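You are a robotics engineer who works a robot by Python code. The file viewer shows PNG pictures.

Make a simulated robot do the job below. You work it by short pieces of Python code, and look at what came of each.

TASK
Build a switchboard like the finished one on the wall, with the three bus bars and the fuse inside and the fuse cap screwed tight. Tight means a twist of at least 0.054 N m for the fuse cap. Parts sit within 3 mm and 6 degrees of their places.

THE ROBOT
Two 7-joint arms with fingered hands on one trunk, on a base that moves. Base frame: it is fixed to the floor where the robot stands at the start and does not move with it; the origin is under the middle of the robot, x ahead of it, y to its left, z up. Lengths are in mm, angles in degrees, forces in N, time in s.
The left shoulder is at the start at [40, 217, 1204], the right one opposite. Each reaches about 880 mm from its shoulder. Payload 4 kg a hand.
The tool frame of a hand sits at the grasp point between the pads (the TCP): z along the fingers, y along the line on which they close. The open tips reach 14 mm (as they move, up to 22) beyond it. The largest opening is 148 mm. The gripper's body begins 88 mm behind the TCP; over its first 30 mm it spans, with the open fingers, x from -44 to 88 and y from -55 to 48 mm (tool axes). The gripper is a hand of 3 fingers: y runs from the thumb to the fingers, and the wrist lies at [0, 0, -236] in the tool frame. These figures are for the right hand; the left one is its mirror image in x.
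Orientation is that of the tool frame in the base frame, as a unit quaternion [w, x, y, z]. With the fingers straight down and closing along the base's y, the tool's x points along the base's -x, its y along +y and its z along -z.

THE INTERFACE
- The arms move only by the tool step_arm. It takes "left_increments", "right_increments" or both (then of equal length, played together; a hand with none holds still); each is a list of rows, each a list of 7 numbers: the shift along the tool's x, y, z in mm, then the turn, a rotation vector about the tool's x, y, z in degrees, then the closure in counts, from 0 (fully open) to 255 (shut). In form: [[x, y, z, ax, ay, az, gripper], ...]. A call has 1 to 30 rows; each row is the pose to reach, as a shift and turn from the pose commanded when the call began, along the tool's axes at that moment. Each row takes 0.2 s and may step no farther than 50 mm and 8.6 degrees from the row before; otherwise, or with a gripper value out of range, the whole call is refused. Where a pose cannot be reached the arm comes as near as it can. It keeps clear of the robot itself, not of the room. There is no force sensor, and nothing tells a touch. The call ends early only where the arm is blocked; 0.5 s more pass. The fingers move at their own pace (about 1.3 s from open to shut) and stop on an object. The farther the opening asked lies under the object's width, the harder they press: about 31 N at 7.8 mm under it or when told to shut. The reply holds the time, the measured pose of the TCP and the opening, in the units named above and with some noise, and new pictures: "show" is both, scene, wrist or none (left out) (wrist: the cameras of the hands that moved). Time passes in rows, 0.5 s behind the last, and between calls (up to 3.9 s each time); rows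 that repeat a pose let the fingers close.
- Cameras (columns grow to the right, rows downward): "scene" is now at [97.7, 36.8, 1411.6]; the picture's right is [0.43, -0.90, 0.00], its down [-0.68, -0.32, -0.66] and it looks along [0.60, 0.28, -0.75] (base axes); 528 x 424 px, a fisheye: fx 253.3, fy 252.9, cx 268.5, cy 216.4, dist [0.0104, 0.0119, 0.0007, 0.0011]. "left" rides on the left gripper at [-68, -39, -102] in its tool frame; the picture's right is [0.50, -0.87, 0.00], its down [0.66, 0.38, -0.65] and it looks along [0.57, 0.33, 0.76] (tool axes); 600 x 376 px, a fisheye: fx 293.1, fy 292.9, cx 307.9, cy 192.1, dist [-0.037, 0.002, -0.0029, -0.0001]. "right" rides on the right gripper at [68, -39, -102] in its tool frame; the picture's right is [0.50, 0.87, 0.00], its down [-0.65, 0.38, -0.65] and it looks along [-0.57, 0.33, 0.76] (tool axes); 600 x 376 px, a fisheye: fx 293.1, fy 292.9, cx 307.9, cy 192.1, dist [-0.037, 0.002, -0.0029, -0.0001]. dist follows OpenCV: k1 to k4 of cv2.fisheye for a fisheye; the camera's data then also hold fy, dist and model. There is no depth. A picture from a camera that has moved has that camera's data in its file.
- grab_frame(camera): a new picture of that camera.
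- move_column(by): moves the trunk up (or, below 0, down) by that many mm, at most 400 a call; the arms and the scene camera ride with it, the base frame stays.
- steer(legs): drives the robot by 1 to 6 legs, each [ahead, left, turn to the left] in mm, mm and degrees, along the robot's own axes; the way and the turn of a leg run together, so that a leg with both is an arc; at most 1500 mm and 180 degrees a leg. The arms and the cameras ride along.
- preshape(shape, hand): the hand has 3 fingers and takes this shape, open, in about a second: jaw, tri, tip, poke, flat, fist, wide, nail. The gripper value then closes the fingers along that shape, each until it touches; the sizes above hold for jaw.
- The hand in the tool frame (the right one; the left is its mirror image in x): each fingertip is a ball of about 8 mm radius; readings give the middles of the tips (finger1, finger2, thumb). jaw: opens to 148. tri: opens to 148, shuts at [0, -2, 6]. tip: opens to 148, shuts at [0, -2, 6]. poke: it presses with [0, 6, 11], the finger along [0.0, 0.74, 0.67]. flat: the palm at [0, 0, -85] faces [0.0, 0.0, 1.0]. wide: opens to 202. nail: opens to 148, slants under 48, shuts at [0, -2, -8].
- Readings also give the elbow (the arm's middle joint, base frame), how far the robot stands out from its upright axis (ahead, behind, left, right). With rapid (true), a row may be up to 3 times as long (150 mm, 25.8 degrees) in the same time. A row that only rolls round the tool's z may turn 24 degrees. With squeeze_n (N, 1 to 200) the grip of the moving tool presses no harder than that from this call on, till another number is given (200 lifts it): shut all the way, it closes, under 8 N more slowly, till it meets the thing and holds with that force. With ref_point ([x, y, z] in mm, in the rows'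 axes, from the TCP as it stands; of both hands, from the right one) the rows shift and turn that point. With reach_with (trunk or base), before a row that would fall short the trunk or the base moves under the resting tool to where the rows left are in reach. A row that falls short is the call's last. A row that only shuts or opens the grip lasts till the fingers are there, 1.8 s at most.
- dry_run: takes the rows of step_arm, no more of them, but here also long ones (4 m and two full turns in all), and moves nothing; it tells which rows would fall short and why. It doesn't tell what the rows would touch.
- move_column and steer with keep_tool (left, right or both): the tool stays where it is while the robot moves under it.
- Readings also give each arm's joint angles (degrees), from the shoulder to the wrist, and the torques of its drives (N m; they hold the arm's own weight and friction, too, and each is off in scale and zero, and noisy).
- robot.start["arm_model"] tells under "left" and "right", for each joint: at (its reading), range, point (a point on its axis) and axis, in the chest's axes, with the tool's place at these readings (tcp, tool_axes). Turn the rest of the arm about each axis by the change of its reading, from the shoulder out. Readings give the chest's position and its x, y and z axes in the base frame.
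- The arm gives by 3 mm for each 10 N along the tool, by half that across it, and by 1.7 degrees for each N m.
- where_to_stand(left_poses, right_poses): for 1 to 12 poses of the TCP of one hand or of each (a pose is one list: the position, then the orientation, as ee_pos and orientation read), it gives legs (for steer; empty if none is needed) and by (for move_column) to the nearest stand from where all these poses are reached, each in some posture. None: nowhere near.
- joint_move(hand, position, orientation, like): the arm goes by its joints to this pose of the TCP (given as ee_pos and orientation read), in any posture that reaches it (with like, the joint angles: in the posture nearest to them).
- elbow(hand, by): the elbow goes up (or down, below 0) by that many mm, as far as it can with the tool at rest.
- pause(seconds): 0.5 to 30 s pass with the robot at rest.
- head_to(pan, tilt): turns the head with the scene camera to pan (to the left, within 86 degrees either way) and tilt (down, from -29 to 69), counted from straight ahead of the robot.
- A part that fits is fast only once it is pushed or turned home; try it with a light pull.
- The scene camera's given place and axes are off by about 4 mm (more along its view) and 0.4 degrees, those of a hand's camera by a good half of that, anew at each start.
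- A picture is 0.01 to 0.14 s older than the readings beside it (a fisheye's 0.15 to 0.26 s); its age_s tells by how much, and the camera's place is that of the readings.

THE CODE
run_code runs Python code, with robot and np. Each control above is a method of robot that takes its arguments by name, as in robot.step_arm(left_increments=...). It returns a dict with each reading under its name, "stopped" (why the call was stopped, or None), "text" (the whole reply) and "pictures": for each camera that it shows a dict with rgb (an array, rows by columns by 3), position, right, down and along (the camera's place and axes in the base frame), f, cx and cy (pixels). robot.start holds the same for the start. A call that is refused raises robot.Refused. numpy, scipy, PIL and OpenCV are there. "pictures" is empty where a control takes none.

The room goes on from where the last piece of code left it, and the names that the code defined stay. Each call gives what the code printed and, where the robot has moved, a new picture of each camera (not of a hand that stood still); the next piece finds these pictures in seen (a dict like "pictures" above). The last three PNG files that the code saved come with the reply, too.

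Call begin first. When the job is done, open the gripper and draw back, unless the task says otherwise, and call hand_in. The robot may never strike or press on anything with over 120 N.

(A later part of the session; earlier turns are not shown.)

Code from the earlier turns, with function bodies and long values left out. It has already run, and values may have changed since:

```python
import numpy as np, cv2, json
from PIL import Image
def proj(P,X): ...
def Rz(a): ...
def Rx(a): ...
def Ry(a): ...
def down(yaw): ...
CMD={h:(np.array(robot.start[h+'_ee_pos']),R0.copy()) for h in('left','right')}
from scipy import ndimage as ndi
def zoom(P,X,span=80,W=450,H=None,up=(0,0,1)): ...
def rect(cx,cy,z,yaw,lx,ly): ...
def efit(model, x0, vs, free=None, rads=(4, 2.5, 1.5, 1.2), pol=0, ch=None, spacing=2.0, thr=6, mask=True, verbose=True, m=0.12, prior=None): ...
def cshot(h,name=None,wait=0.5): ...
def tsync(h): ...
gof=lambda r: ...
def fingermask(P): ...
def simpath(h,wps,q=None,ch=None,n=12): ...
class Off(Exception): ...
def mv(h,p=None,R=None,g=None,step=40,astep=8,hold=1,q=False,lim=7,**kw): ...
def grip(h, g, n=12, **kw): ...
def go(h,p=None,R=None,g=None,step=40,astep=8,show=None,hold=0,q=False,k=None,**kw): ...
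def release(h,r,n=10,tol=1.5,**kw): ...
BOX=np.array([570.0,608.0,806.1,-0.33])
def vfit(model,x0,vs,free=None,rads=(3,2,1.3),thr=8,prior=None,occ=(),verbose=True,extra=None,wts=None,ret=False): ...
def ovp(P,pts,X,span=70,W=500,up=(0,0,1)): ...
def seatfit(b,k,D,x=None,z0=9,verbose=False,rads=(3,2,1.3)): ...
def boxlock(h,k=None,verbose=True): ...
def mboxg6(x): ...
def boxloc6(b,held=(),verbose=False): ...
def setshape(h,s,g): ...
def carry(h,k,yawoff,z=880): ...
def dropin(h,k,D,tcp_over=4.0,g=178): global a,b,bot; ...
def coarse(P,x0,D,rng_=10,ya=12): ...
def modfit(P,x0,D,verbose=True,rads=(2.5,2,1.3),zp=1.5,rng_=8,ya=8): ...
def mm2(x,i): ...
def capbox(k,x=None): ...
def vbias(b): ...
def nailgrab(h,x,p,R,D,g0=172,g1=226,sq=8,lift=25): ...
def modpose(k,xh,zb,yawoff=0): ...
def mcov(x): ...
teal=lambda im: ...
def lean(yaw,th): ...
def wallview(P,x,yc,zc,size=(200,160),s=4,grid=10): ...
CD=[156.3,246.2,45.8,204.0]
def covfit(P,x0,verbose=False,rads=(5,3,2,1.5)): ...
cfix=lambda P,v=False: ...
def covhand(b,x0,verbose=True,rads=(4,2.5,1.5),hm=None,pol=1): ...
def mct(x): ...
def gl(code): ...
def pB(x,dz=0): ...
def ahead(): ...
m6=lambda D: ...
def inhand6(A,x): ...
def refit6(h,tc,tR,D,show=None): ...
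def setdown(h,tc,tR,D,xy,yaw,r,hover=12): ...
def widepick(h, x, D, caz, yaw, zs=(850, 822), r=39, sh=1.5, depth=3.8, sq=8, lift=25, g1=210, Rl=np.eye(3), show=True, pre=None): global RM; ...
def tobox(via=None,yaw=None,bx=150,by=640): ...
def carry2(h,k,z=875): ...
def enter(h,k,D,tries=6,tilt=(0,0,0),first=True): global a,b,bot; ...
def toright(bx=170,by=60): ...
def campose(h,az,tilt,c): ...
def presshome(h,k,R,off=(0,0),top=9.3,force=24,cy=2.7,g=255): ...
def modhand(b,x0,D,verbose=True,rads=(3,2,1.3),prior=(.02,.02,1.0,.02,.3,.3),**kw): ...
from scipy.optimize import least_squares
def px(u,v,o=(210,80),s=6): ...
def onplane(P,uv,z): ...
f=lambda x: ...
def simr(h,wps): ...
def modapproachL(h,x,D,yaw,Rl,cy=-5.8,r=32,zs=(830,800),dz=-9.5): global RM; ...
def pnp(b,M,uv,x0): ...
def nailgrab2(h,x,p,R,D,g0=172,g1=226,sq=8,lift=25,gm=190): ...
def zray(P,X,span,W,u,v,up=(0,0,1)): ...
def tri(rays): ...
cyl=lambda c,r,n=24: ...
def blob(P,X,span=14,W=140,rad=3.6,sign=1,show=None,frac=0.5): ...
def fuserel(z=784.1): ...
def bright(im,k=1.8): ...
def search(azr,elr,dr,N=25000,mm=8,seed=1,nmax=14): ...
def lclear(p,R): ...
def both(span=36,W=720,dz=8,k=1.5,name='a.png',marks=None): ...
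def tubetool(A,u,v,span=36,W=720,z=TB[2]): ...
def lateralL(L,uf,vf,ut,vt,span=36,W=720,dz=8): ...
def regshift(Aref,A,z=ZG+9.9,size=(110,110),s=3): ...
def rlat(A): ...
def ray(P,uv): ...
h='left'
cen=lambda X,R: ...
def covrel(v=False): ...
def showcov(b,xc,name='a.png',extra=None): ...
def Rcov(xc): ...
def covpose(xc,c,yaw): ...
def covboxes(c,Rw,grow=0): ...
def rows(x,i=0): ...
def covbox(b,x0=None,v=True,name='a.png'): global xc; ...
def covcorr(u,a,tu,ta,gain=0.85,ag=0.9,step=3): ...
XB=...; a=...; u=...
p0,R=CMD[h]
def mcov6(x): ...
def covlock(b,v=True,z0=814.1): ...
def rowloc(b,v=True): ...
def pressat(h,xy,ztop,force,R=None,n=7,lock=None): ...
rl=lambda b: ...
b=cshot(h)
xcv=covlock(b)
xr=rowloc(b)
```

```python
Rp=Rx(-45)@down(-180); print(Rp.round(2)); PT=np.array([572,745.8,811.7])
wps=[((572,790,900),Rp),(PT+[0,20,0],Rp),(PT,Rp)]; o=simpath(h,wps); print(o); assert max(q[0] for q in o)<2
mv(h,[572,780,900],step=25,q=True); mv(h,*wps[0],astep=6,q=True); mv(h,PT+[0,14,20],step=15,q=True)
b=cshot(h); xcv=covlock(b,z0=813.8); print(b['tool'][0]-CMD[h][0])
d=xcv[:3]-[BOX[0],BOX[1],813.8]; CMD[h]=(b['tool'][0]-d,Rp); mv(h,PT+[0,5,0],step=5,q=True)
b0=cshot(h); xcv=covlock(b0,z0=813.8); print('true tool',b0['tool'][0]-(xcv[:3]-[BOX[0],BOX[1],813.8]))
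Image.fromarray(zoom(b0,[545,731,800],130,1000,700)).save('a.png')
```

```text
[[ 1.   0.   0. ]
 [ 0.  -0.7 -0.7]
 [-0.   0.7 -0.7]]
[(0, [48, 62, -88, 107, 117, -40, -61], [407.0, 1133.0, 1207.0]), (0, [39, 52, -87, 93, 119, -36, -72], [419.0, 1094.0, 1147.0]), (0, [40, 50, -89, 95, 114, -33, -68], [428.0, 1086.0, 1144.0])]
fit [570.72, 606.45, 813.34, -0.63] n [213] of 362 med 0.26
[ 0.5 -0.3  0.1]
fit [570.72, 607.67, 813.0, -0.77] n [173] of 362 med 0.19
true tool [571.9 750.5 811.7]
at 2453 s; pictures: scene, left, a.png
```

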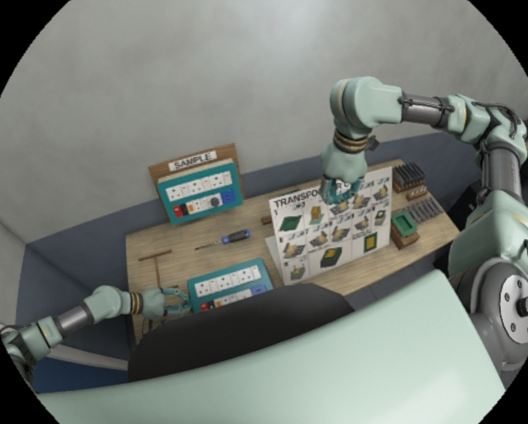

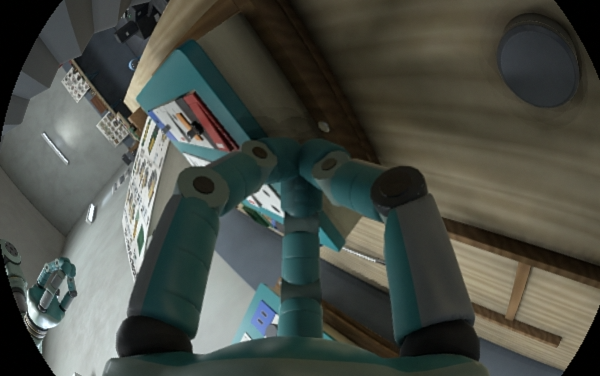

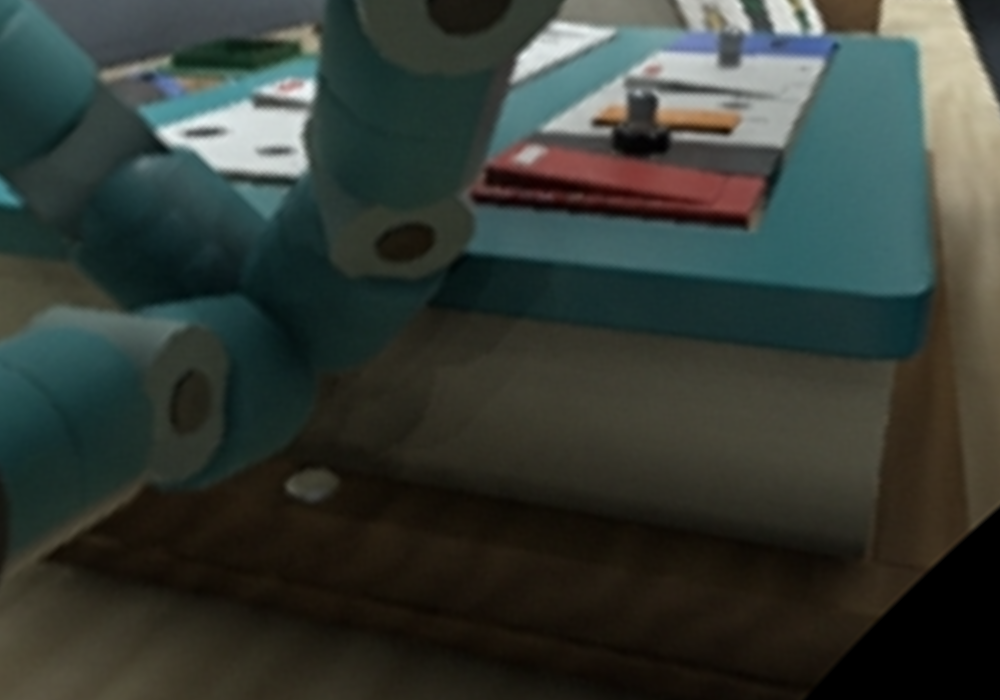

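```python
ims=[]
def snap(t):
    b=cshot(h); ims.append(cv2.putText(bright(zoom(b,[525,731,805],100,700,500),1.5).copy(),t,(5,25),0,0.8,(255,255,0),2)); print(t,b['tool'][0].round(1),(b['tool'][0]-CMD[h][0]).round(1),b['tips'].tolist())
mv(h,PT+[0,3,2],step=2,q=True); snap('free')
go(h,PT+[0,-3.5,2],step=1,hold=1,q=True); snap('lean')
go(h,PT+[0,-3.5,5],step=1,hold=1,q=True); snap('+3')
go(h,PT+[0,-3.5,8],step=1,hold=1,q=True); snap('+6')
go(h,PT+[0,-3.5,2],step=1,hold=1,q=True); snap('back')
mv(h,PT+[0,8,2],step=2,q=True); snap('off')
Image.fromarray(np.vstack([np.hstack(ims[i:i+2]) for i in (0,2,4)])).save('a.png')
```

```text
free [572.8 749.  813.4] [ 0.8  0.2 -0.3] [[-5.6, 4.0, 6.0], [6.1, 4.2, 6.1], [0.7, -6.0, 6.0]]
lean [572.8 746.7 814.6] [0.8 4.4 0.9] [[-5.5, 2.4, 5.6], [5.8, 2.9, 5.7], [-0.1, -7.3, 7.9]]
+3 [571.9 745.9 815.1] [-0.1  3.6 -1.6] [[-5.5, 2.4, 5.6], [6.2, 1.6, 5.9], [-0.1, -7.3, 7.9]]
+6 [572.4 744.3 818.2] [ 0.4  2.  -1.5] [[-5.5, 2.4, 5.6], [6.2, 1.6, 5.9], [-0.1, -7.3, 7.9]]
back [572.8 744.4 813.3] [ 0.8  2.1 -0.4] [[-5.9, 3.2, 5.9], [6.5, 3.9, 6.3], [-0.1, -7.3, 7.9]]
off [573.1 752.8 813.3] [ 1.1 -1.  -0.4] [[-6.1, 4.3, 5.6], [6.5, 3.9, 6.3], [0.4, -6.4, 6.7]]
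at 2464 s; pictures: scene, a.png
```

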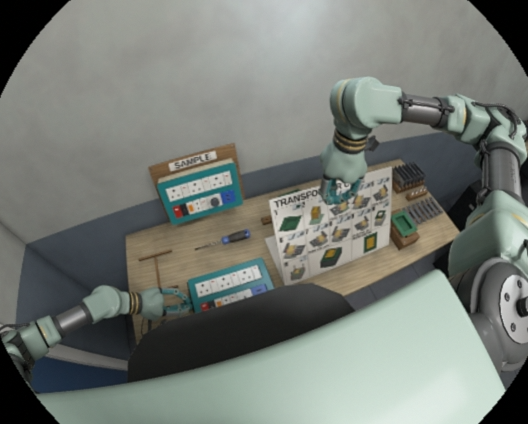

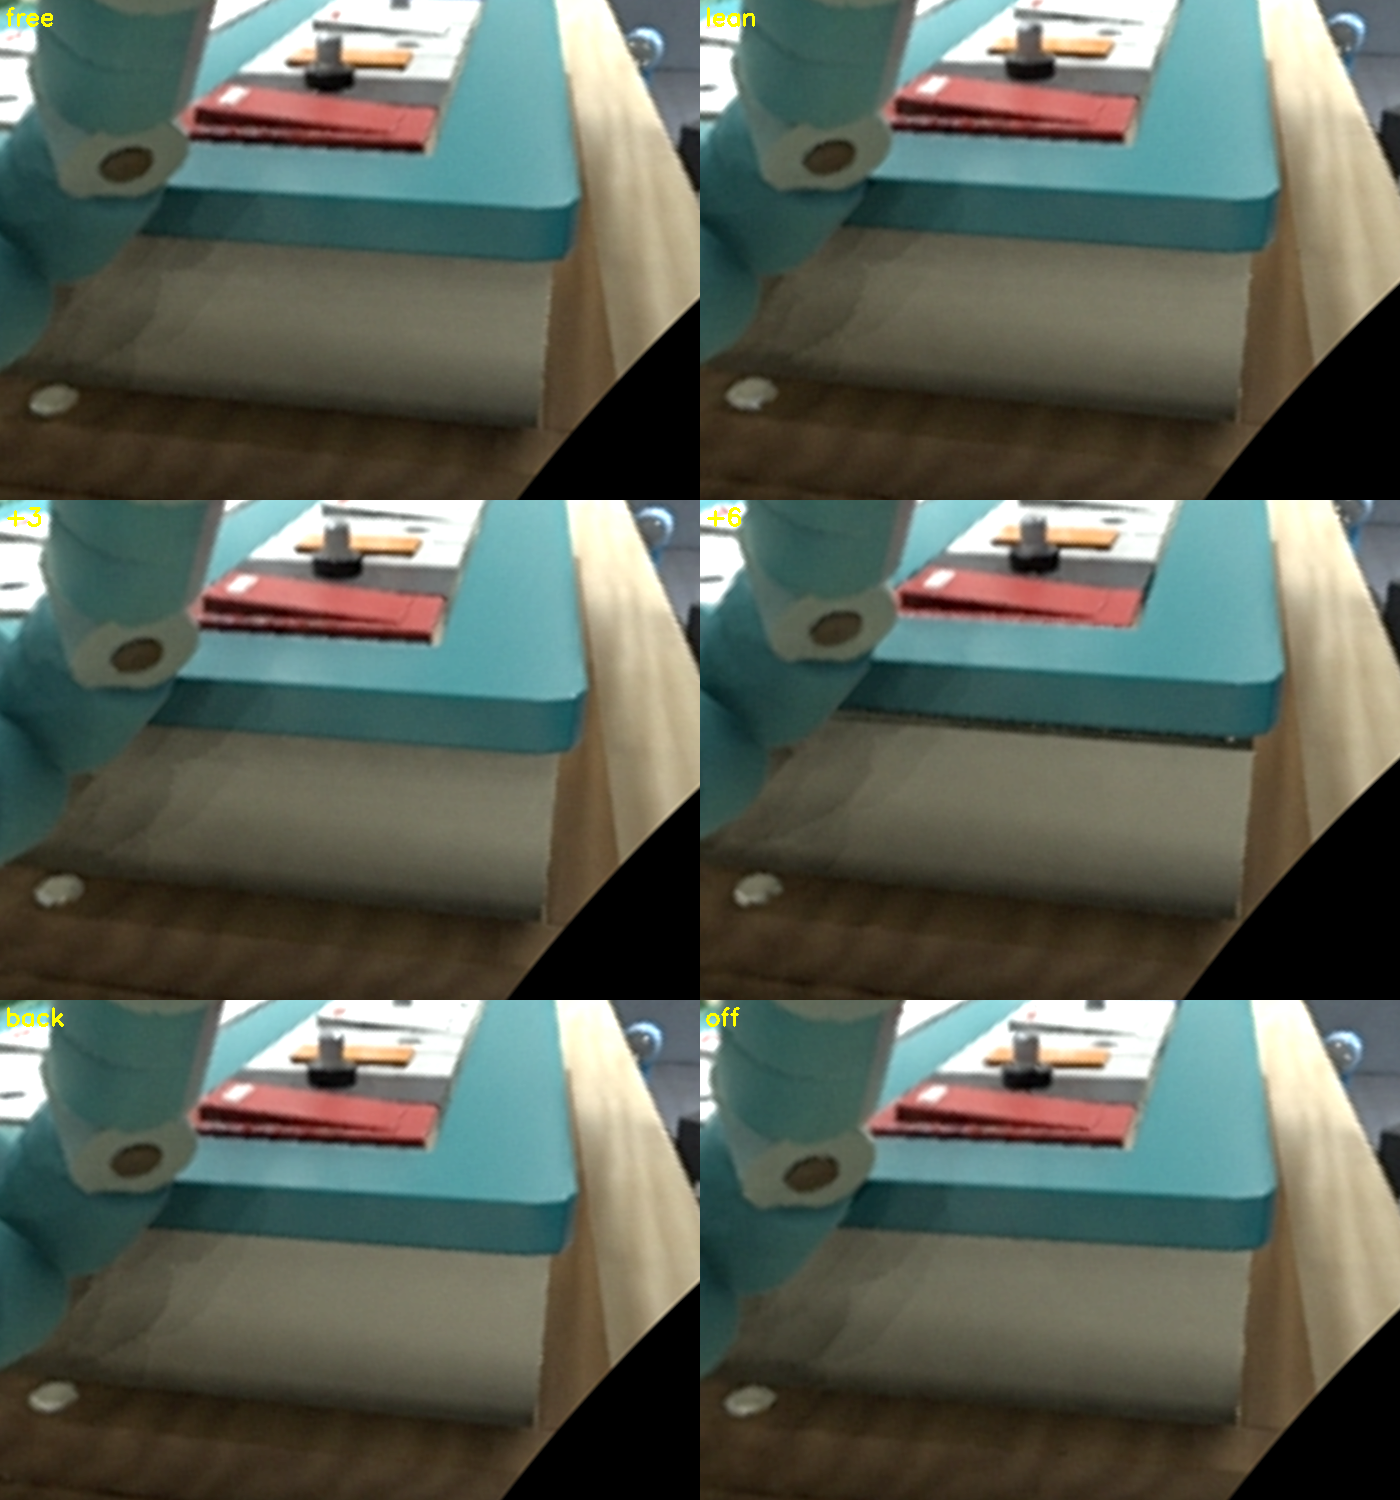

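```python
def hooktest(xh_=590,lift=(3,5,7),name='a.png',y=737.4):
    global ims
    ims=[]; TH=lambda yy,zz:np.array([xh_,yy,zz])-Rp@np.array([0,-28,6.])
    mv(h,TH(765,845),Rp,step=15,astep=6,q=True); setshape(h,'jaw',gof(28)); mv(h,TH(750,806),step=10,q=True)
    for tgt in (TH(744,797.5),TH(y,797.5)):
        b=cshot(h); xcv=covlock(b,False,z0=813.8); d=xcv[:3]-[BOX[0],BOX[1],813.8]; print('lock',d.round(1),'true-cmd',(b['tool'][0]-d-CMD[h][0]).round(1)); CMD[h]=(b['tool'][0]-d,Rp); mv(h,tgt,step=3,q=True)
    def snap(t):
        b=cshot(h); ims.append(cv2.putText(bright(zoom(b,[555,731,800],120,700,450),1.5).copy(),t,(5,25),0,0.8,(255,255,0),2)); print(t,b['tool'][0].round(1),(b['tool'][0]-CMD[h][0]).round(1),b['tips'][2].tolist())
    snap('under')
    for z in lift: go(h,TH(y,797.5+z),step=1,hold=1,q=True); snap('+%g'%z)
    go(h,TH(y,797.5),step=1,hold=1,q=True); snap('back'); mv(h,TH(750,798),step=3,q=True); snap('off'); mv(h,TH(765,845),step=10,q=True)
    while len(ims)%2: ims.append(ims[0]*0)
    Image.fromarray(np.vstack([np.hstack(ims[i:i+2]) for i in range(0,len(ims),2)])).save(name)
mv(h,PT+[0,15,35],step=10,q=True); hooktest()
```

```text
lock [ 0.5 -2.2  0.6] true-cmd [ 0.4 -0.3 -0.6]
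lock [-0.5 -3.1 -0.8] true-cmd [0.6 1.  0.1]
under [588.3 719.7 822. ] [-1.7 -2.1  0.4] [0.1, -27.9, 6.5]
+3 [588.4 720.8 824.8] [-1.6 -1.   0.3] [-0.3, -27.9, 6.2]
+5 [588.1 719.2 826.2] [-1.9 -2.6 -0.4] [0.2, -28.4, 5.1]
+7 [590.3 720.5 827.2] [ 0.3 -1.4 -1.4] [0.2, -28.5, 6.1]
back [590.7 719.7 823.1] [ 0.7 -2.1  1.5] [0.2, -28.5, 6.1]
off [589.4 732.1 821.6] [-0.6 -2.4 -0.5] [0.2, -28.5, 6.1]
at 2483 s; pictures: scene, left, a.png
```

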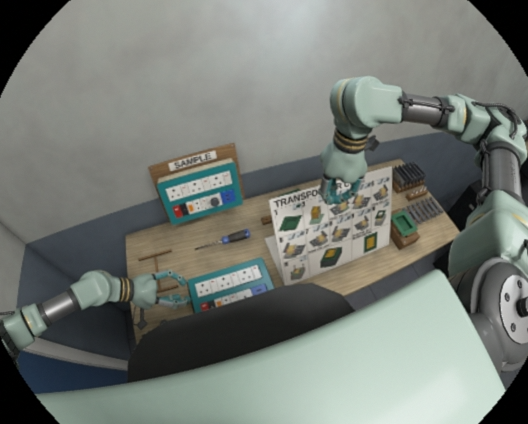

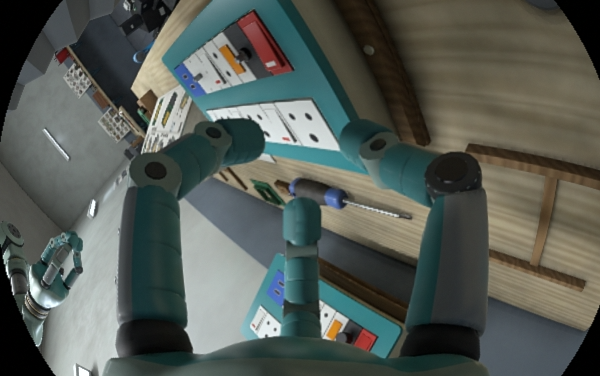

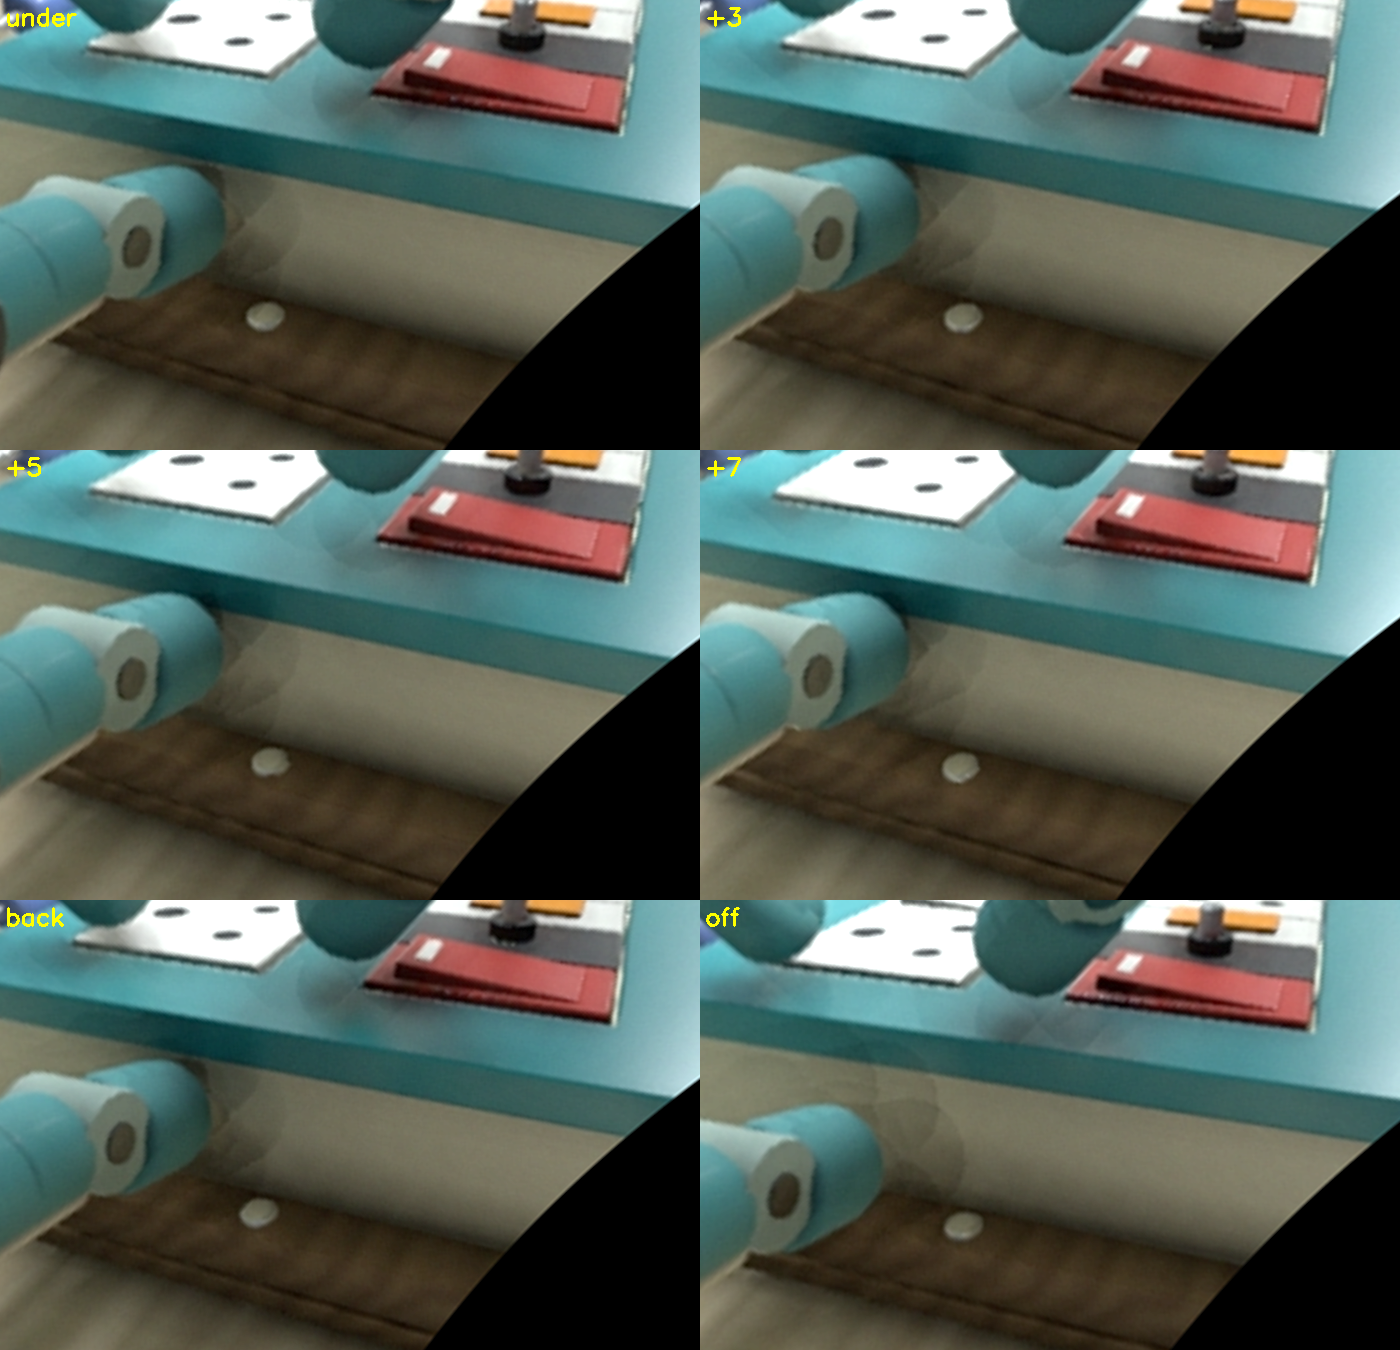

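```python
hooktest(lift=(7,9.5,12),y=737.0)
```

```text
lock [ 0.  -2.7 -1.3] true-cmd [0.2 0.4 1.1]
lock [ 0.8 -1.8 -0.2] true-cmd [-0.4 -1.  -1.3]
under [591.2 720.8 822. ] [ 1.2 -0.6  0.5] [0.2, -28.5, 6.1]
+7 [590.2 720.  828.2] [ 0.2 -1.4 -0.3] [0.2, -28.5, 6.1]
+9.5 [590.5 720.3 831.9] [ 0.5 -1.1  0.9] [0.2, -28.5, 6.1]
+12 [590.  720.2 833.4] [-0.  -1.2 -0.2] [0.2, -28.5, 6.1]
back [590.9 718.6 822.8] [ 0.9 -2.9  1.3] [0.6, -29.8, 5.0]
off [590.4 735.  822.4] [0.4 0.6 0.3] [0.6, -29.8, 5.0]
at 2502 s; pictures: scene, a.png
```

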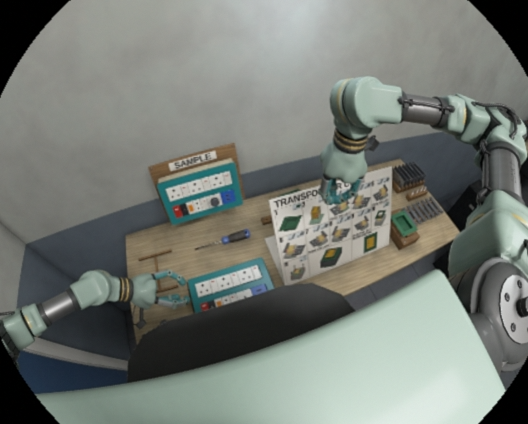

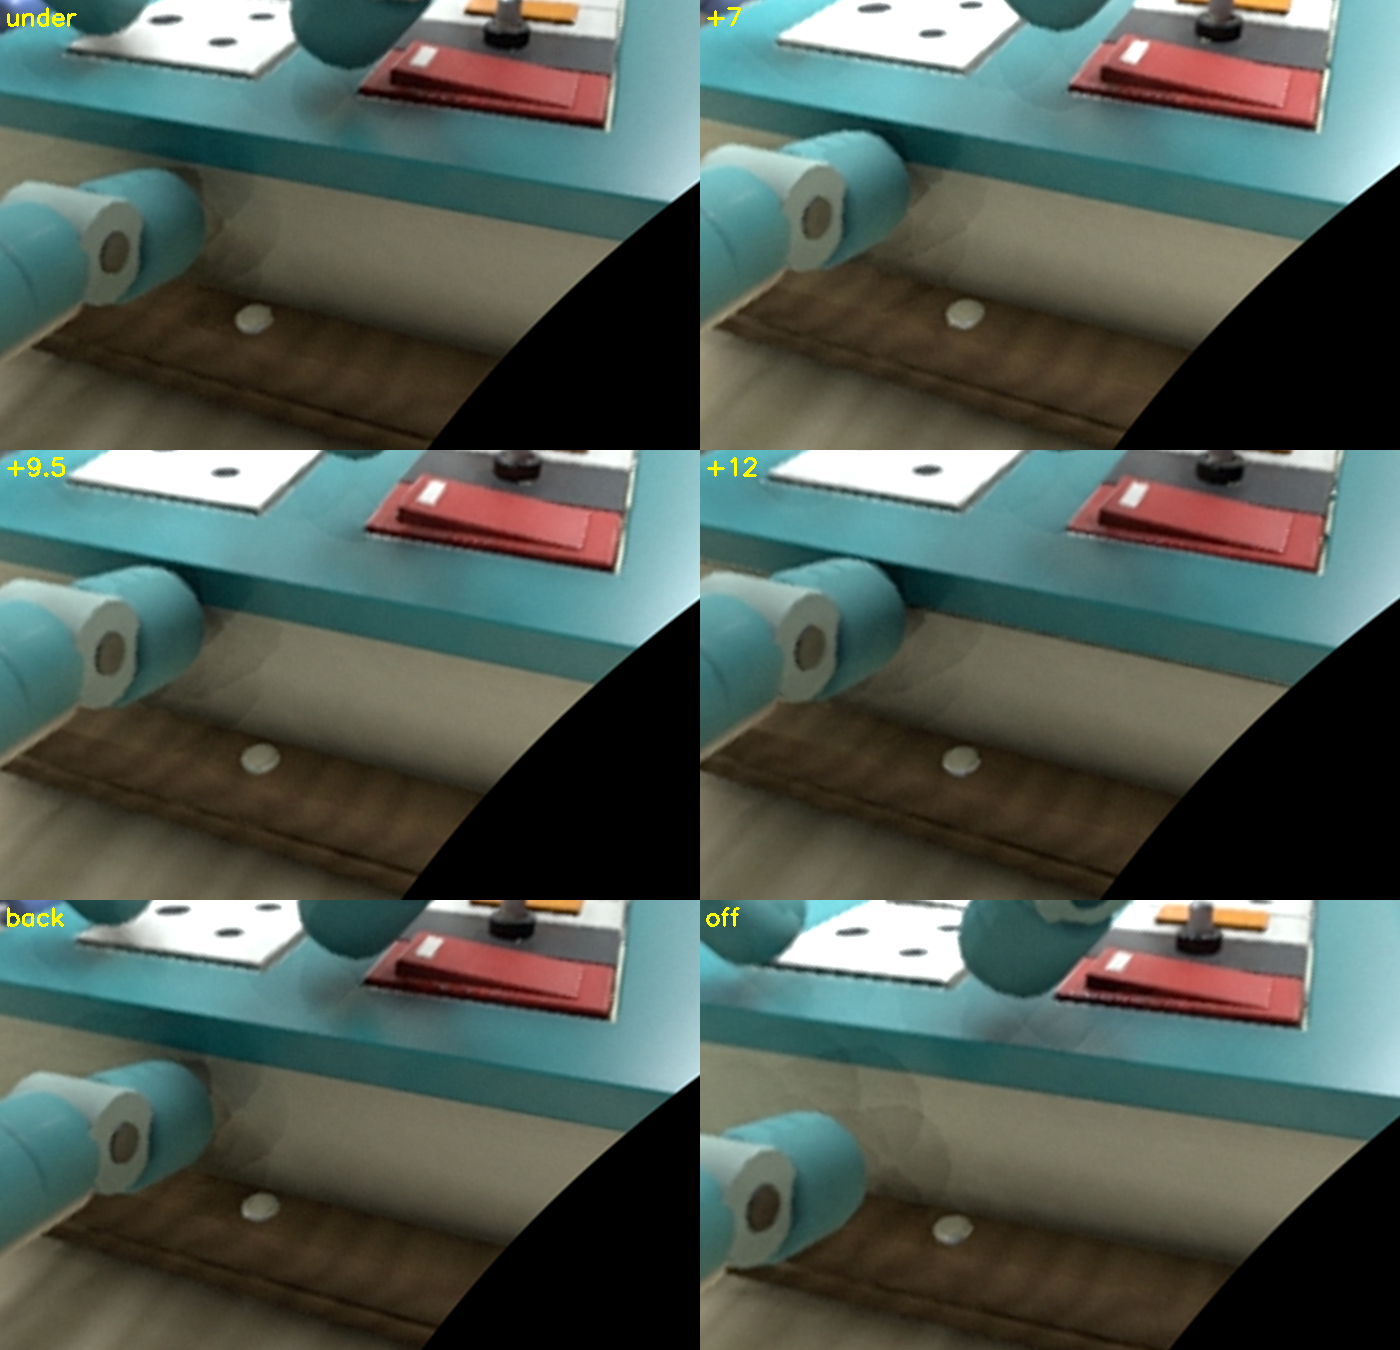

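```python
mv(h,[575,700,900],down(-180),step=20,astep=6,q=True); grip(h,255)
cl=lambda b:covlock(b,False,z0=813.8)[:3]-[BOX[0],BOX[1],813.8]
Rb=Rz(BOX[3])
for oy,F in ((0,42),(85,36),(-85,36)):
    xy=BOX[:2]+(Rb@[0,oy,0])[:2]; mv(h,[xy[0],xy[1],855],step=20,q=True); print('at',oy); pressat(h,xy,813.8,F,lock=cl)
mv(h,[580,720,880],step=20,q=True); hooktest(lift=(9,11.5,14),y=737.0)
```

```text
at 0
  lock [ 0.8 -2.   0.2]
  press z 825.8 true [569.7 606.  829.7] F 13 lock [ 0.6 -0.3  0.6]
  press z 821.8 true [569.7 605.7 829.5] F 26 lock [ 0.7 -0.3  0.7]
  press z 817.8 true [569.7 605.3 829.4] F 39 lock [ 0.8  0.8 -0.8]
  press z 816.5 true [569.7 605.1 829.4] F 43 lock [ 0.8  0.9 -0.9]
at 85
  lock [ 1.7  0.2 -0.3]
  press z 825.8 true [571.5 692.5 829.6] F 13 lock [ 1.2 -1.5  0.2]
  press z 821.8 true [571.5 692.3 829.5] F 26 lock [1.3 0.4 0.3]
  press z 818.4 true [571.6 692.4 829.3] F 36 lock [1.2 0.3 0.4]
at -85
  lock [ 0.4 -0.5 -0.4]
  press z 825.8 true [568.9 522.  829.9] F 14 lock [-0.5  0.6 -0. ]
  press z 821.8 true [568.9 521.8 829.7] F 26 lock [-0.4  0.5 -0. ]
  press z 818.6 true [568.8 521.6 829.7] F 37 lock [-0.3  0.6 -0.1]
lock [0.2 0.5 0.7] true-cmd [-0.4  0.7 -0. ]
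lock [ 1.4  0.2 -0.3] true-cmd [-1.1 -1.8 -0.3]
under [592.  720.8 821.7] [ 2.  -0.7  0.1] [-0.6, -28.1, 5.7]
+9 [590.6 721.1 830.4] [ 0.6 -0.3 -0.2] [0.9, -28.7, 6.1]
+11.5 [591.  722.2 832.2] [ 1.   0.8 -0.8] [0.5, -28.3, 6.6]
+14 [590.8 721.4 834.5] [ 0.8 -0.  -1. ] [-0.1, -28.6, 5.1]
back [591.9 720.9 822.1] [ 1.9 -0.6  0.6] [0.2, -28.3, 5.3]
off [591.7 735.2 822.5] [1.7 0.8 0.4] [0.2, -28.3, 5.3]
at 2564 s; pictures: scene, a.png
```

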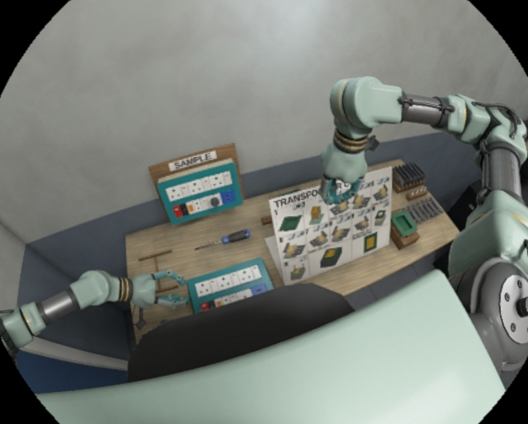

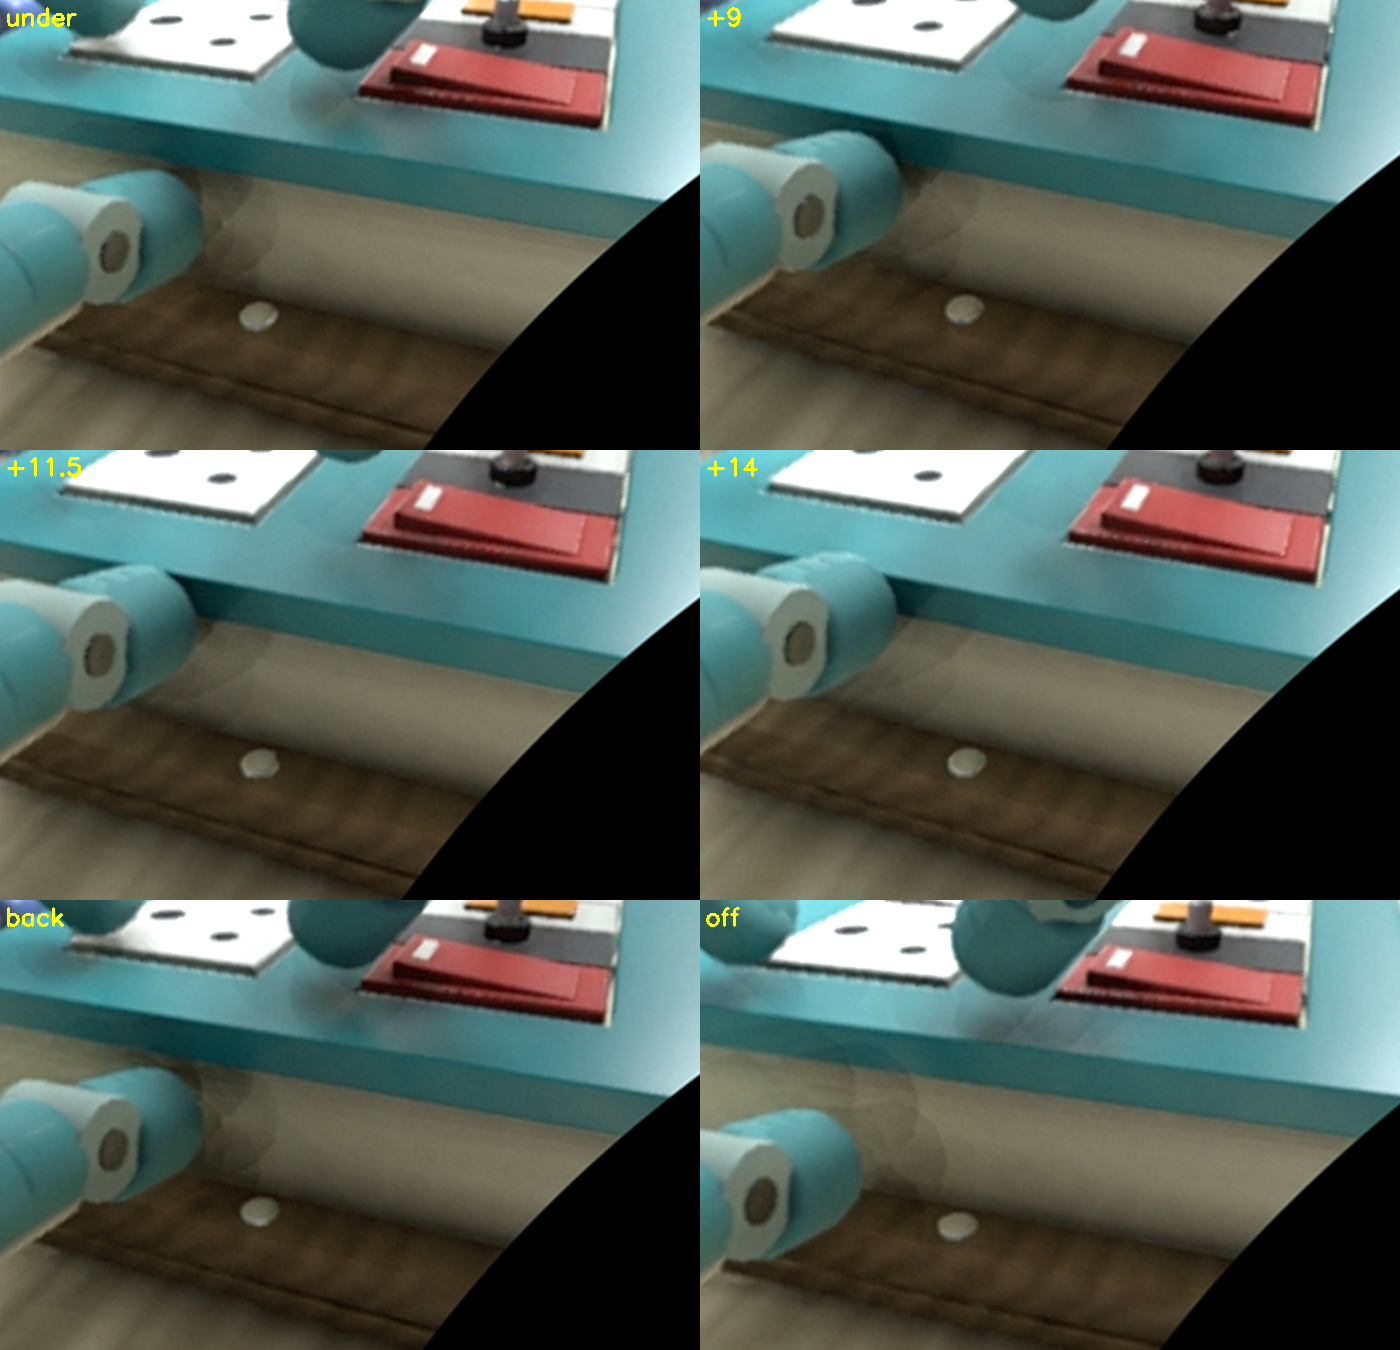

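```python
hooktest(lift=(7,10,13),y=734.5)
```

```text
lock [ 1.6  0.3 -0.2] true-cmd [ 0.6 -0.1 -0.9]
lock [1.3 0.9 0.9] true-cmd [-0.7 -0.1 -0. ]
under [593.2 719.9 821.8] [3.2 0.9 0.3] [0.2, -28.3, 5.3]
+7 [591.1 720.3 828.5] [ 1.1  1.3 -0. ] [-0.5, -27.6, 5.9]
+10 [590.3 718.4 832.2] [ 0.3 -0.6  0.7] [-0.5, -27.6, 5.9]
+13 [591.9 718.2 833.4] [ 1.9 -0.7 -1.2] [0.0, -28.2, 5.2]
back [592.2 719.7 823.2] [2.2 0.8 1.6] [-0.1, -26.6, 6.1]
off [591.7 733.9 822.8] [ 1.7 -0.5  0.7] [-0.5, -27.7, 5.8]
at 2584 s; pictures: scene, a.png
```

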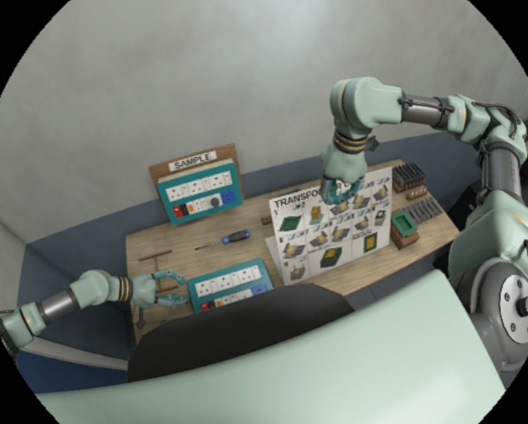

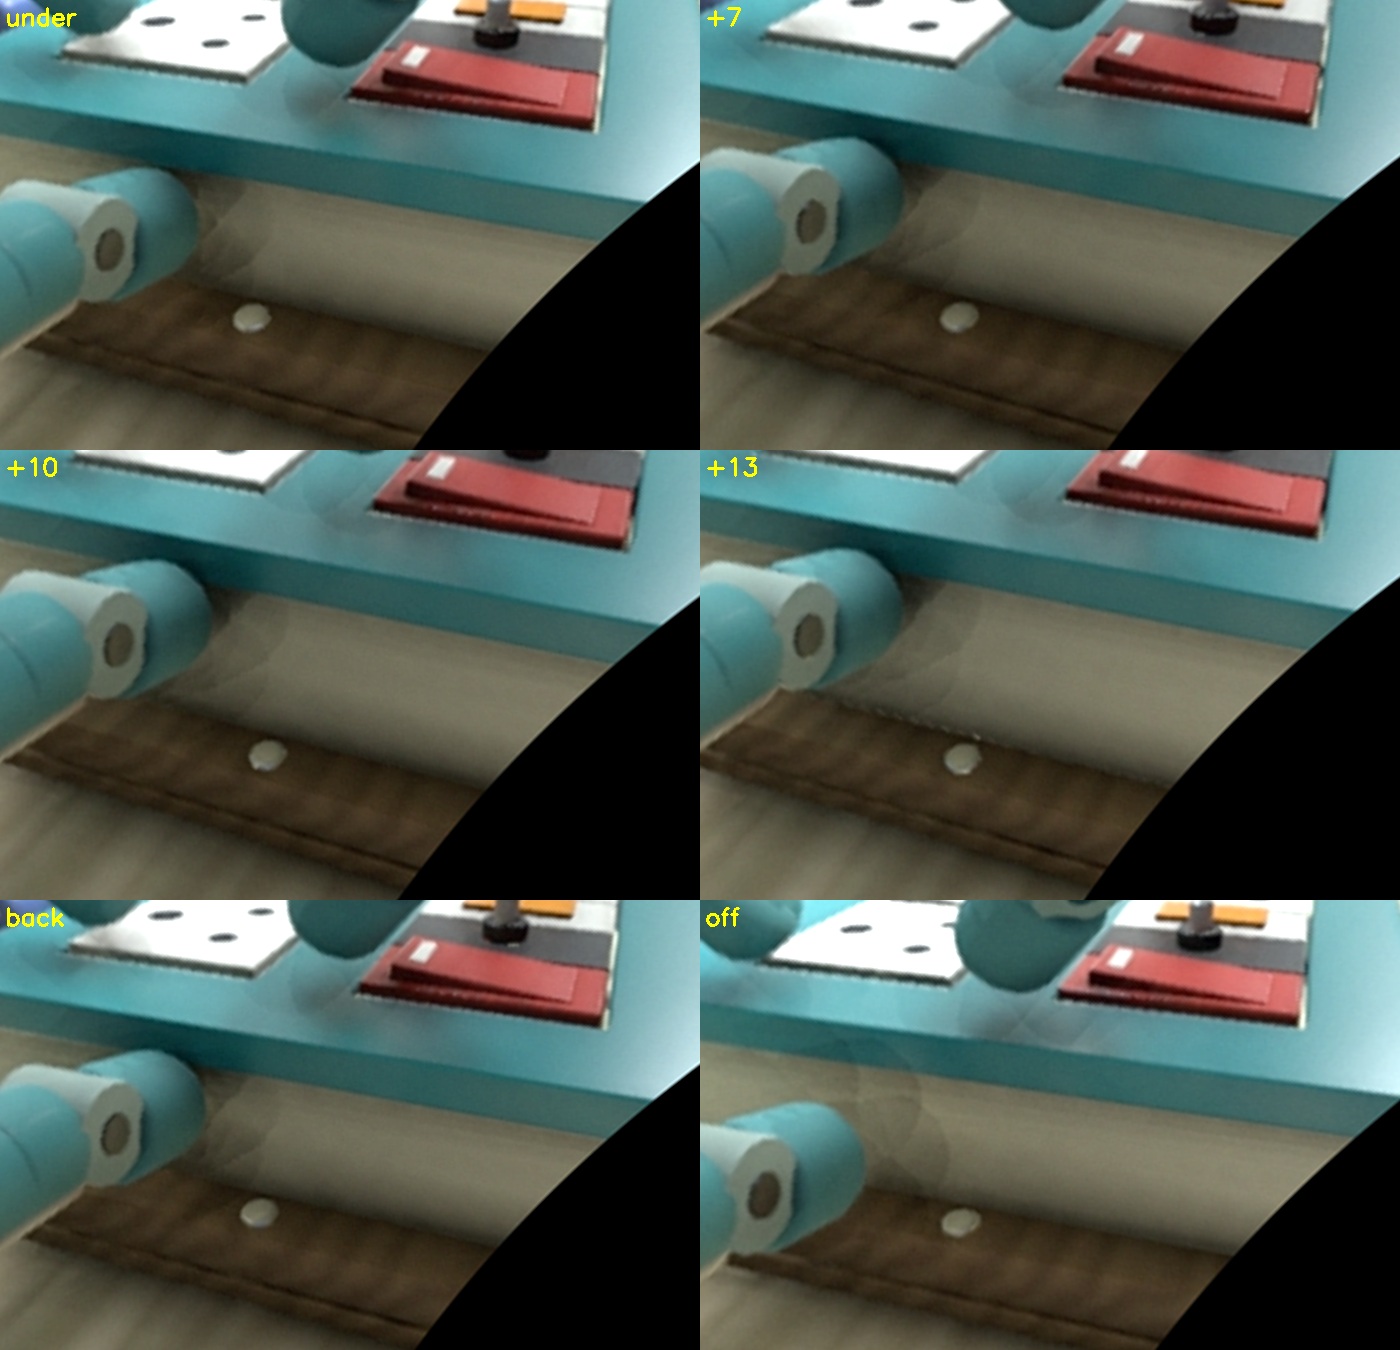

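```python
mv(h,[560,800,870],down(-180),step=20,astep=6,q=True)
V=[]
for (px_,py_,pz_,yw) in ((542,843,825,-180),(542,843,825,-270),(542,843,825,-100),(517,918,815,-100),(517,918,815,-180),(517,918,815,-270)):
    o=simpath(h,[((px_,py_,pz_),down(yw))])
    if o[0][0]>1 or abs(o[0][1][6])>160: print('skip',o); continue
    mv(h,[px_,py_,pz_],down(yw),g=gof(32),step=20,astep=8,q=True); V.append(cshot(h))
KN=np.array([542,843,770.]); FC=np.array([517,918,768.])
Image.fromarray(np.vstack([np.hstack([bright(zoom(P,KN,50,460,460),1.5) for P in V[:3]]),np.hstack([bright(zoom(P,FC,36,460,460),2) for P in V[3:6]])])).save('a.png')
```

```text
at 2605 s; pictures: scene, left, a.png
```

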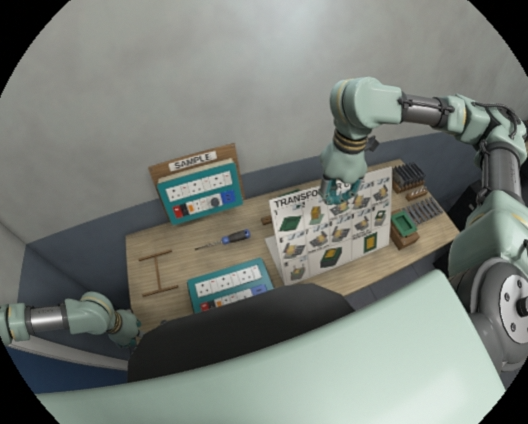

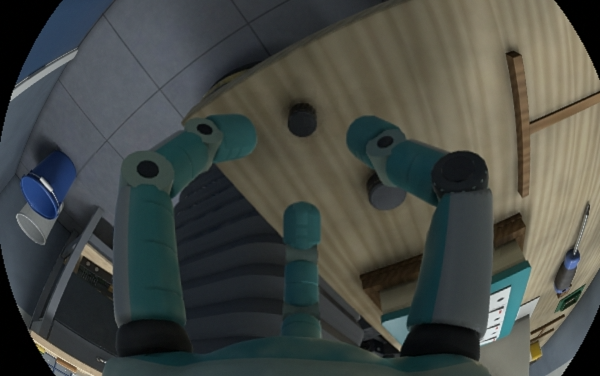

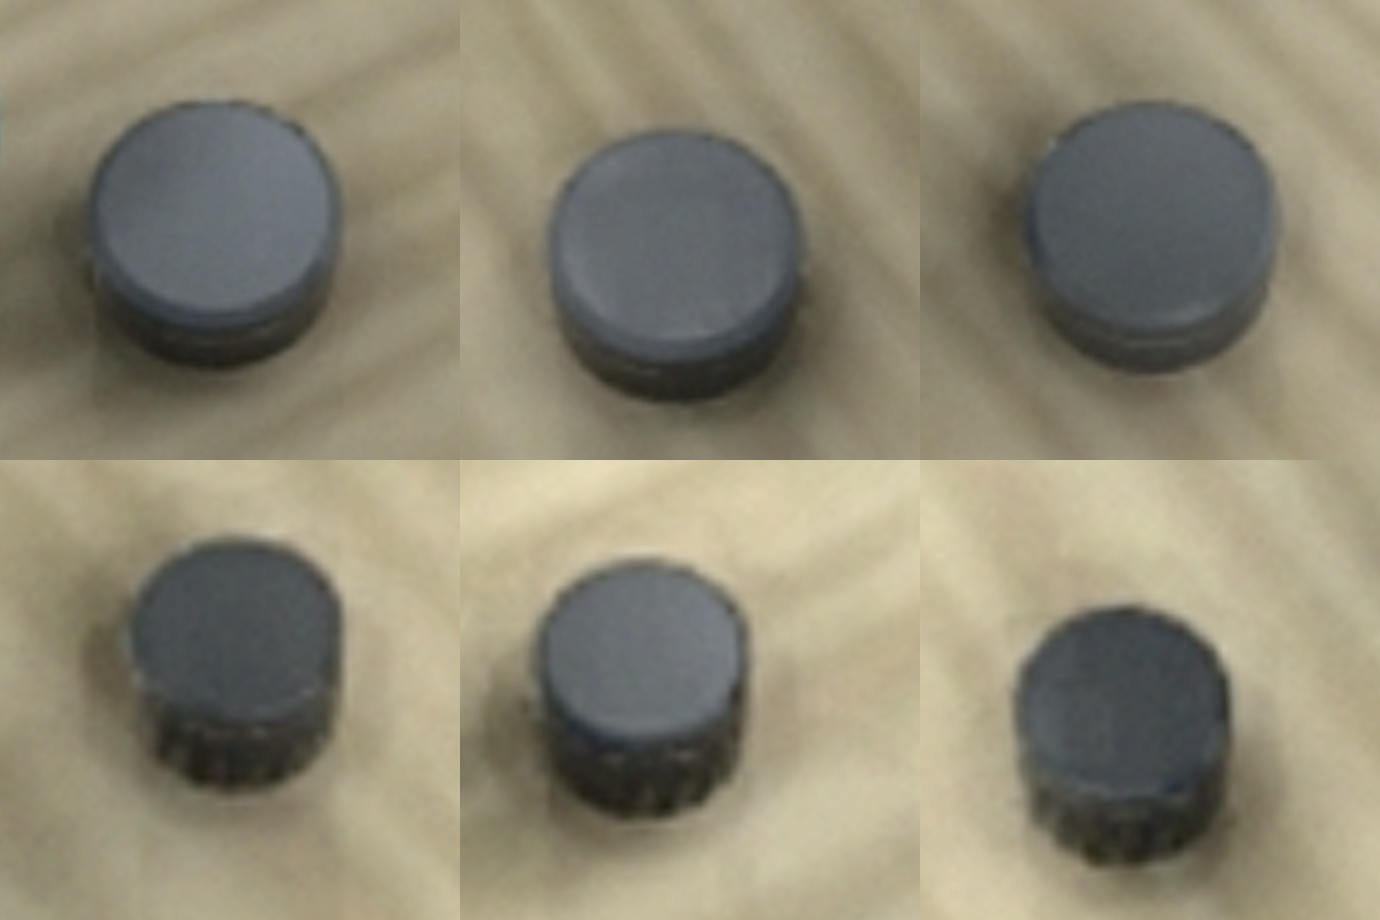

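```python
def cylpts(x,o,R0_=np.eye(3),parts='tbs',n=28):
    # x: top centre, r, h, tilt x, tilt y ; silhouette points and outward 3D directions as seen from o
    Rr=Rx(x[5])@Ry(x[6])@R0_; c=np.array(x[:3]); ax=Rr[:,2]; r,H=x[3],x[4]
    v=o-c; e1=v-ax*(v@ax); dd=np.linalg.norm(e1); e1/=dd; e2=np.cross(ax,e1); a0=np.arccos(np.clip(r/dd,-1,1))
    P=[];N=[]
    d=lambda t:e1*np.cos(t)+e2*np.sin(t)
    if 't' in parts:
        for t in np.linspace(a0+0.1,2*np.pi-a0-0.1,n): P.append(c+r*d(t)-ax*0.5); N.append(np.cross(ax,d(t)))
    if 'b' in parts:
        for t in np.linspace(-a0+0.1,a0-0.1,n): P.append(c-ax*H+r*d(t)); N.append(np.cross(ax,d(t)))
    if 's' in parts:
        for s in np.linspace(1.5,H-1,7):
            P.append(c-ax*s+r*d(a0)); N.append(ax); P.append(c-ax*s+r*d(-a0)); N.append(-ax)
    return np.array(P),np.array(N)
def cylfit(vs,x0,free,R0_=np.eye(3),rads=(5,3,2,1.3),pol=0,parts='tbs',prior=None,v=True,thr=5,keep=None):
    x=np.array(x0,float); G=[cv2.GaussianBlur(P['rgb'].astype(np.float32),(0,0),0.6) for P in vs]
    for rad in rads:
        obs=[]
        for P,g in zip(vs,G):
            X,D_=cylpts(x,P['position'],R0_,parts); uv=proj(P,X); t=proj(P,X+D_*0.3)-uv; t/=np.linalg.norm(t,axis=1)[:,None]; n=np.stack([t[:,1],-t[:,0]],1)
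            cc=proj(P,np.array(x[:3])-R0_[:,2]*x[4]/2); n*=np.sign(((uv-cc)*n).sum(1))[:,None]
            s=np.arange(-rad-0.5,rad+0.51,0.25); pts=uv[:,None]+s[None,:,None]*n[:,None]
            pr=np.stack([ndi.map_coordinates(g[...,k],[pts[...,1],pts[...,0]],order=1,mode='nearest') for k in range(3)],-1); df=pr[:,4:]-pr[:,:-4]
            gr=np.linalg.norm(df,axis=-1)/1.732 if pol==0 else pol*df.mean(-1); ss=s[2:-2]
            j=(gr*np.exp(-ss**2/(2*(1.3*rad)**2))).argmax(1); gm=gr[np.arange(len(j)),j]; ok=(gm>thr)&(j>0)&(j<len(ss)-1)
            if 'hm' in P: ok&=~P['hm'][np.clip(uv[:,1].astype(int),0,375),np.clip(uv[:,0].astype(int),0,599)]
            if keep: ok&=keep(X)
            w=np.clip(gr-0.6*gm[:,None],0,None)*(np.abs(np.arange(len(ss))[None]-j[:,None])<=4); off=(w*ss).sum(1)/(w.sum(1)+1e-9)
            obs.append((ok,(uv+off[:,None]*n)[ok],n[ok],np.clip(gm[ok]/16,0,1)))
        def f(z):
            y=x.copy(); y[free]=z
            return np.concatenate([((proj(P,cylpts(y,P['position'],R0_,parts)[0][o[0]])-o[1])*o[2]).sum(1)*o[3] for P,o in zip(vs,obs)]+[(z-np.array(x0,float)[free])*(0.02 if prior is None else np.array(prior)[free])])
        s=least_squares(f,x[free],loss='cauchy',f_scale=0.5); x[free]=s.x
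    cylfit.pts=[cylpts(x,P['position'],R0_,parts)[0][o[0]] for P,o in zip(vs,obs)]
    if v: print('cyl',x.round(2).tolist(),'n',[int(o[0].sum()) for o in obs],'med',np.median(np.abs(s.fun)).round(2))
    return x
tiles=[]
for X0,vv,sp in (([542,843,775,13.2,14,0,0],V[:3],50),([517,918,775,8,14,0,0],V[3:6],36)):
    row=[]
    for P in vv:
        x=cylfit([P],X0,[0,1],pol=1,rads=(8,5,3),v=False); x=cylfit([P],x,[0,1,3,4],pol=1); row.append(bright(ovp(P,cylfit.pts[0],x[:3]-[0,0,7],sp,460),1.5))
    tiles.append(np.hstack(row)); x=cylfit(vv,x,[0,1,2,3,4],pol=1)
Image.fromarray(np.vstack(tiles)).save('a.png')
```

```text
cyl [543.07, 844.31, 775.0, 13.8, 12.12, 0.0, 0.0] n [55] med 0.06
cyl [545.28, 844.95, 775.0, 13.74, 12.86, 0.0, 0.0] n [61] med 0.06
cyl [542.04, 843.02, 775.0, 13.79, 12.55, 0.0, 0.0] n [54] med 0.05
cyl [544.44, 843.65, 771.91, 14.0, 12.93, 0.0, 0.0] n [54, 61, 35] med 0.11
cyl [518.72, 919.05, 775.0, 8.14, 12.61, 0.0, 0.0] n [61] med 0.08
cyl [518.87, 921.14, 775.0, 8.23, 13.09, 0.0, 0.0] n [68] med 0.13
cyl [521.19, 920.48, 775.0, 8.21, 12.56, 0.0, 0.0] n [70] med 0.07
cyl [520.05, 920.01, 772.98, 7.94, 14.54, 0.0, 0.0] n [62, 65, 60] med 0.26
at 2605 s; pictures: a.png
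```

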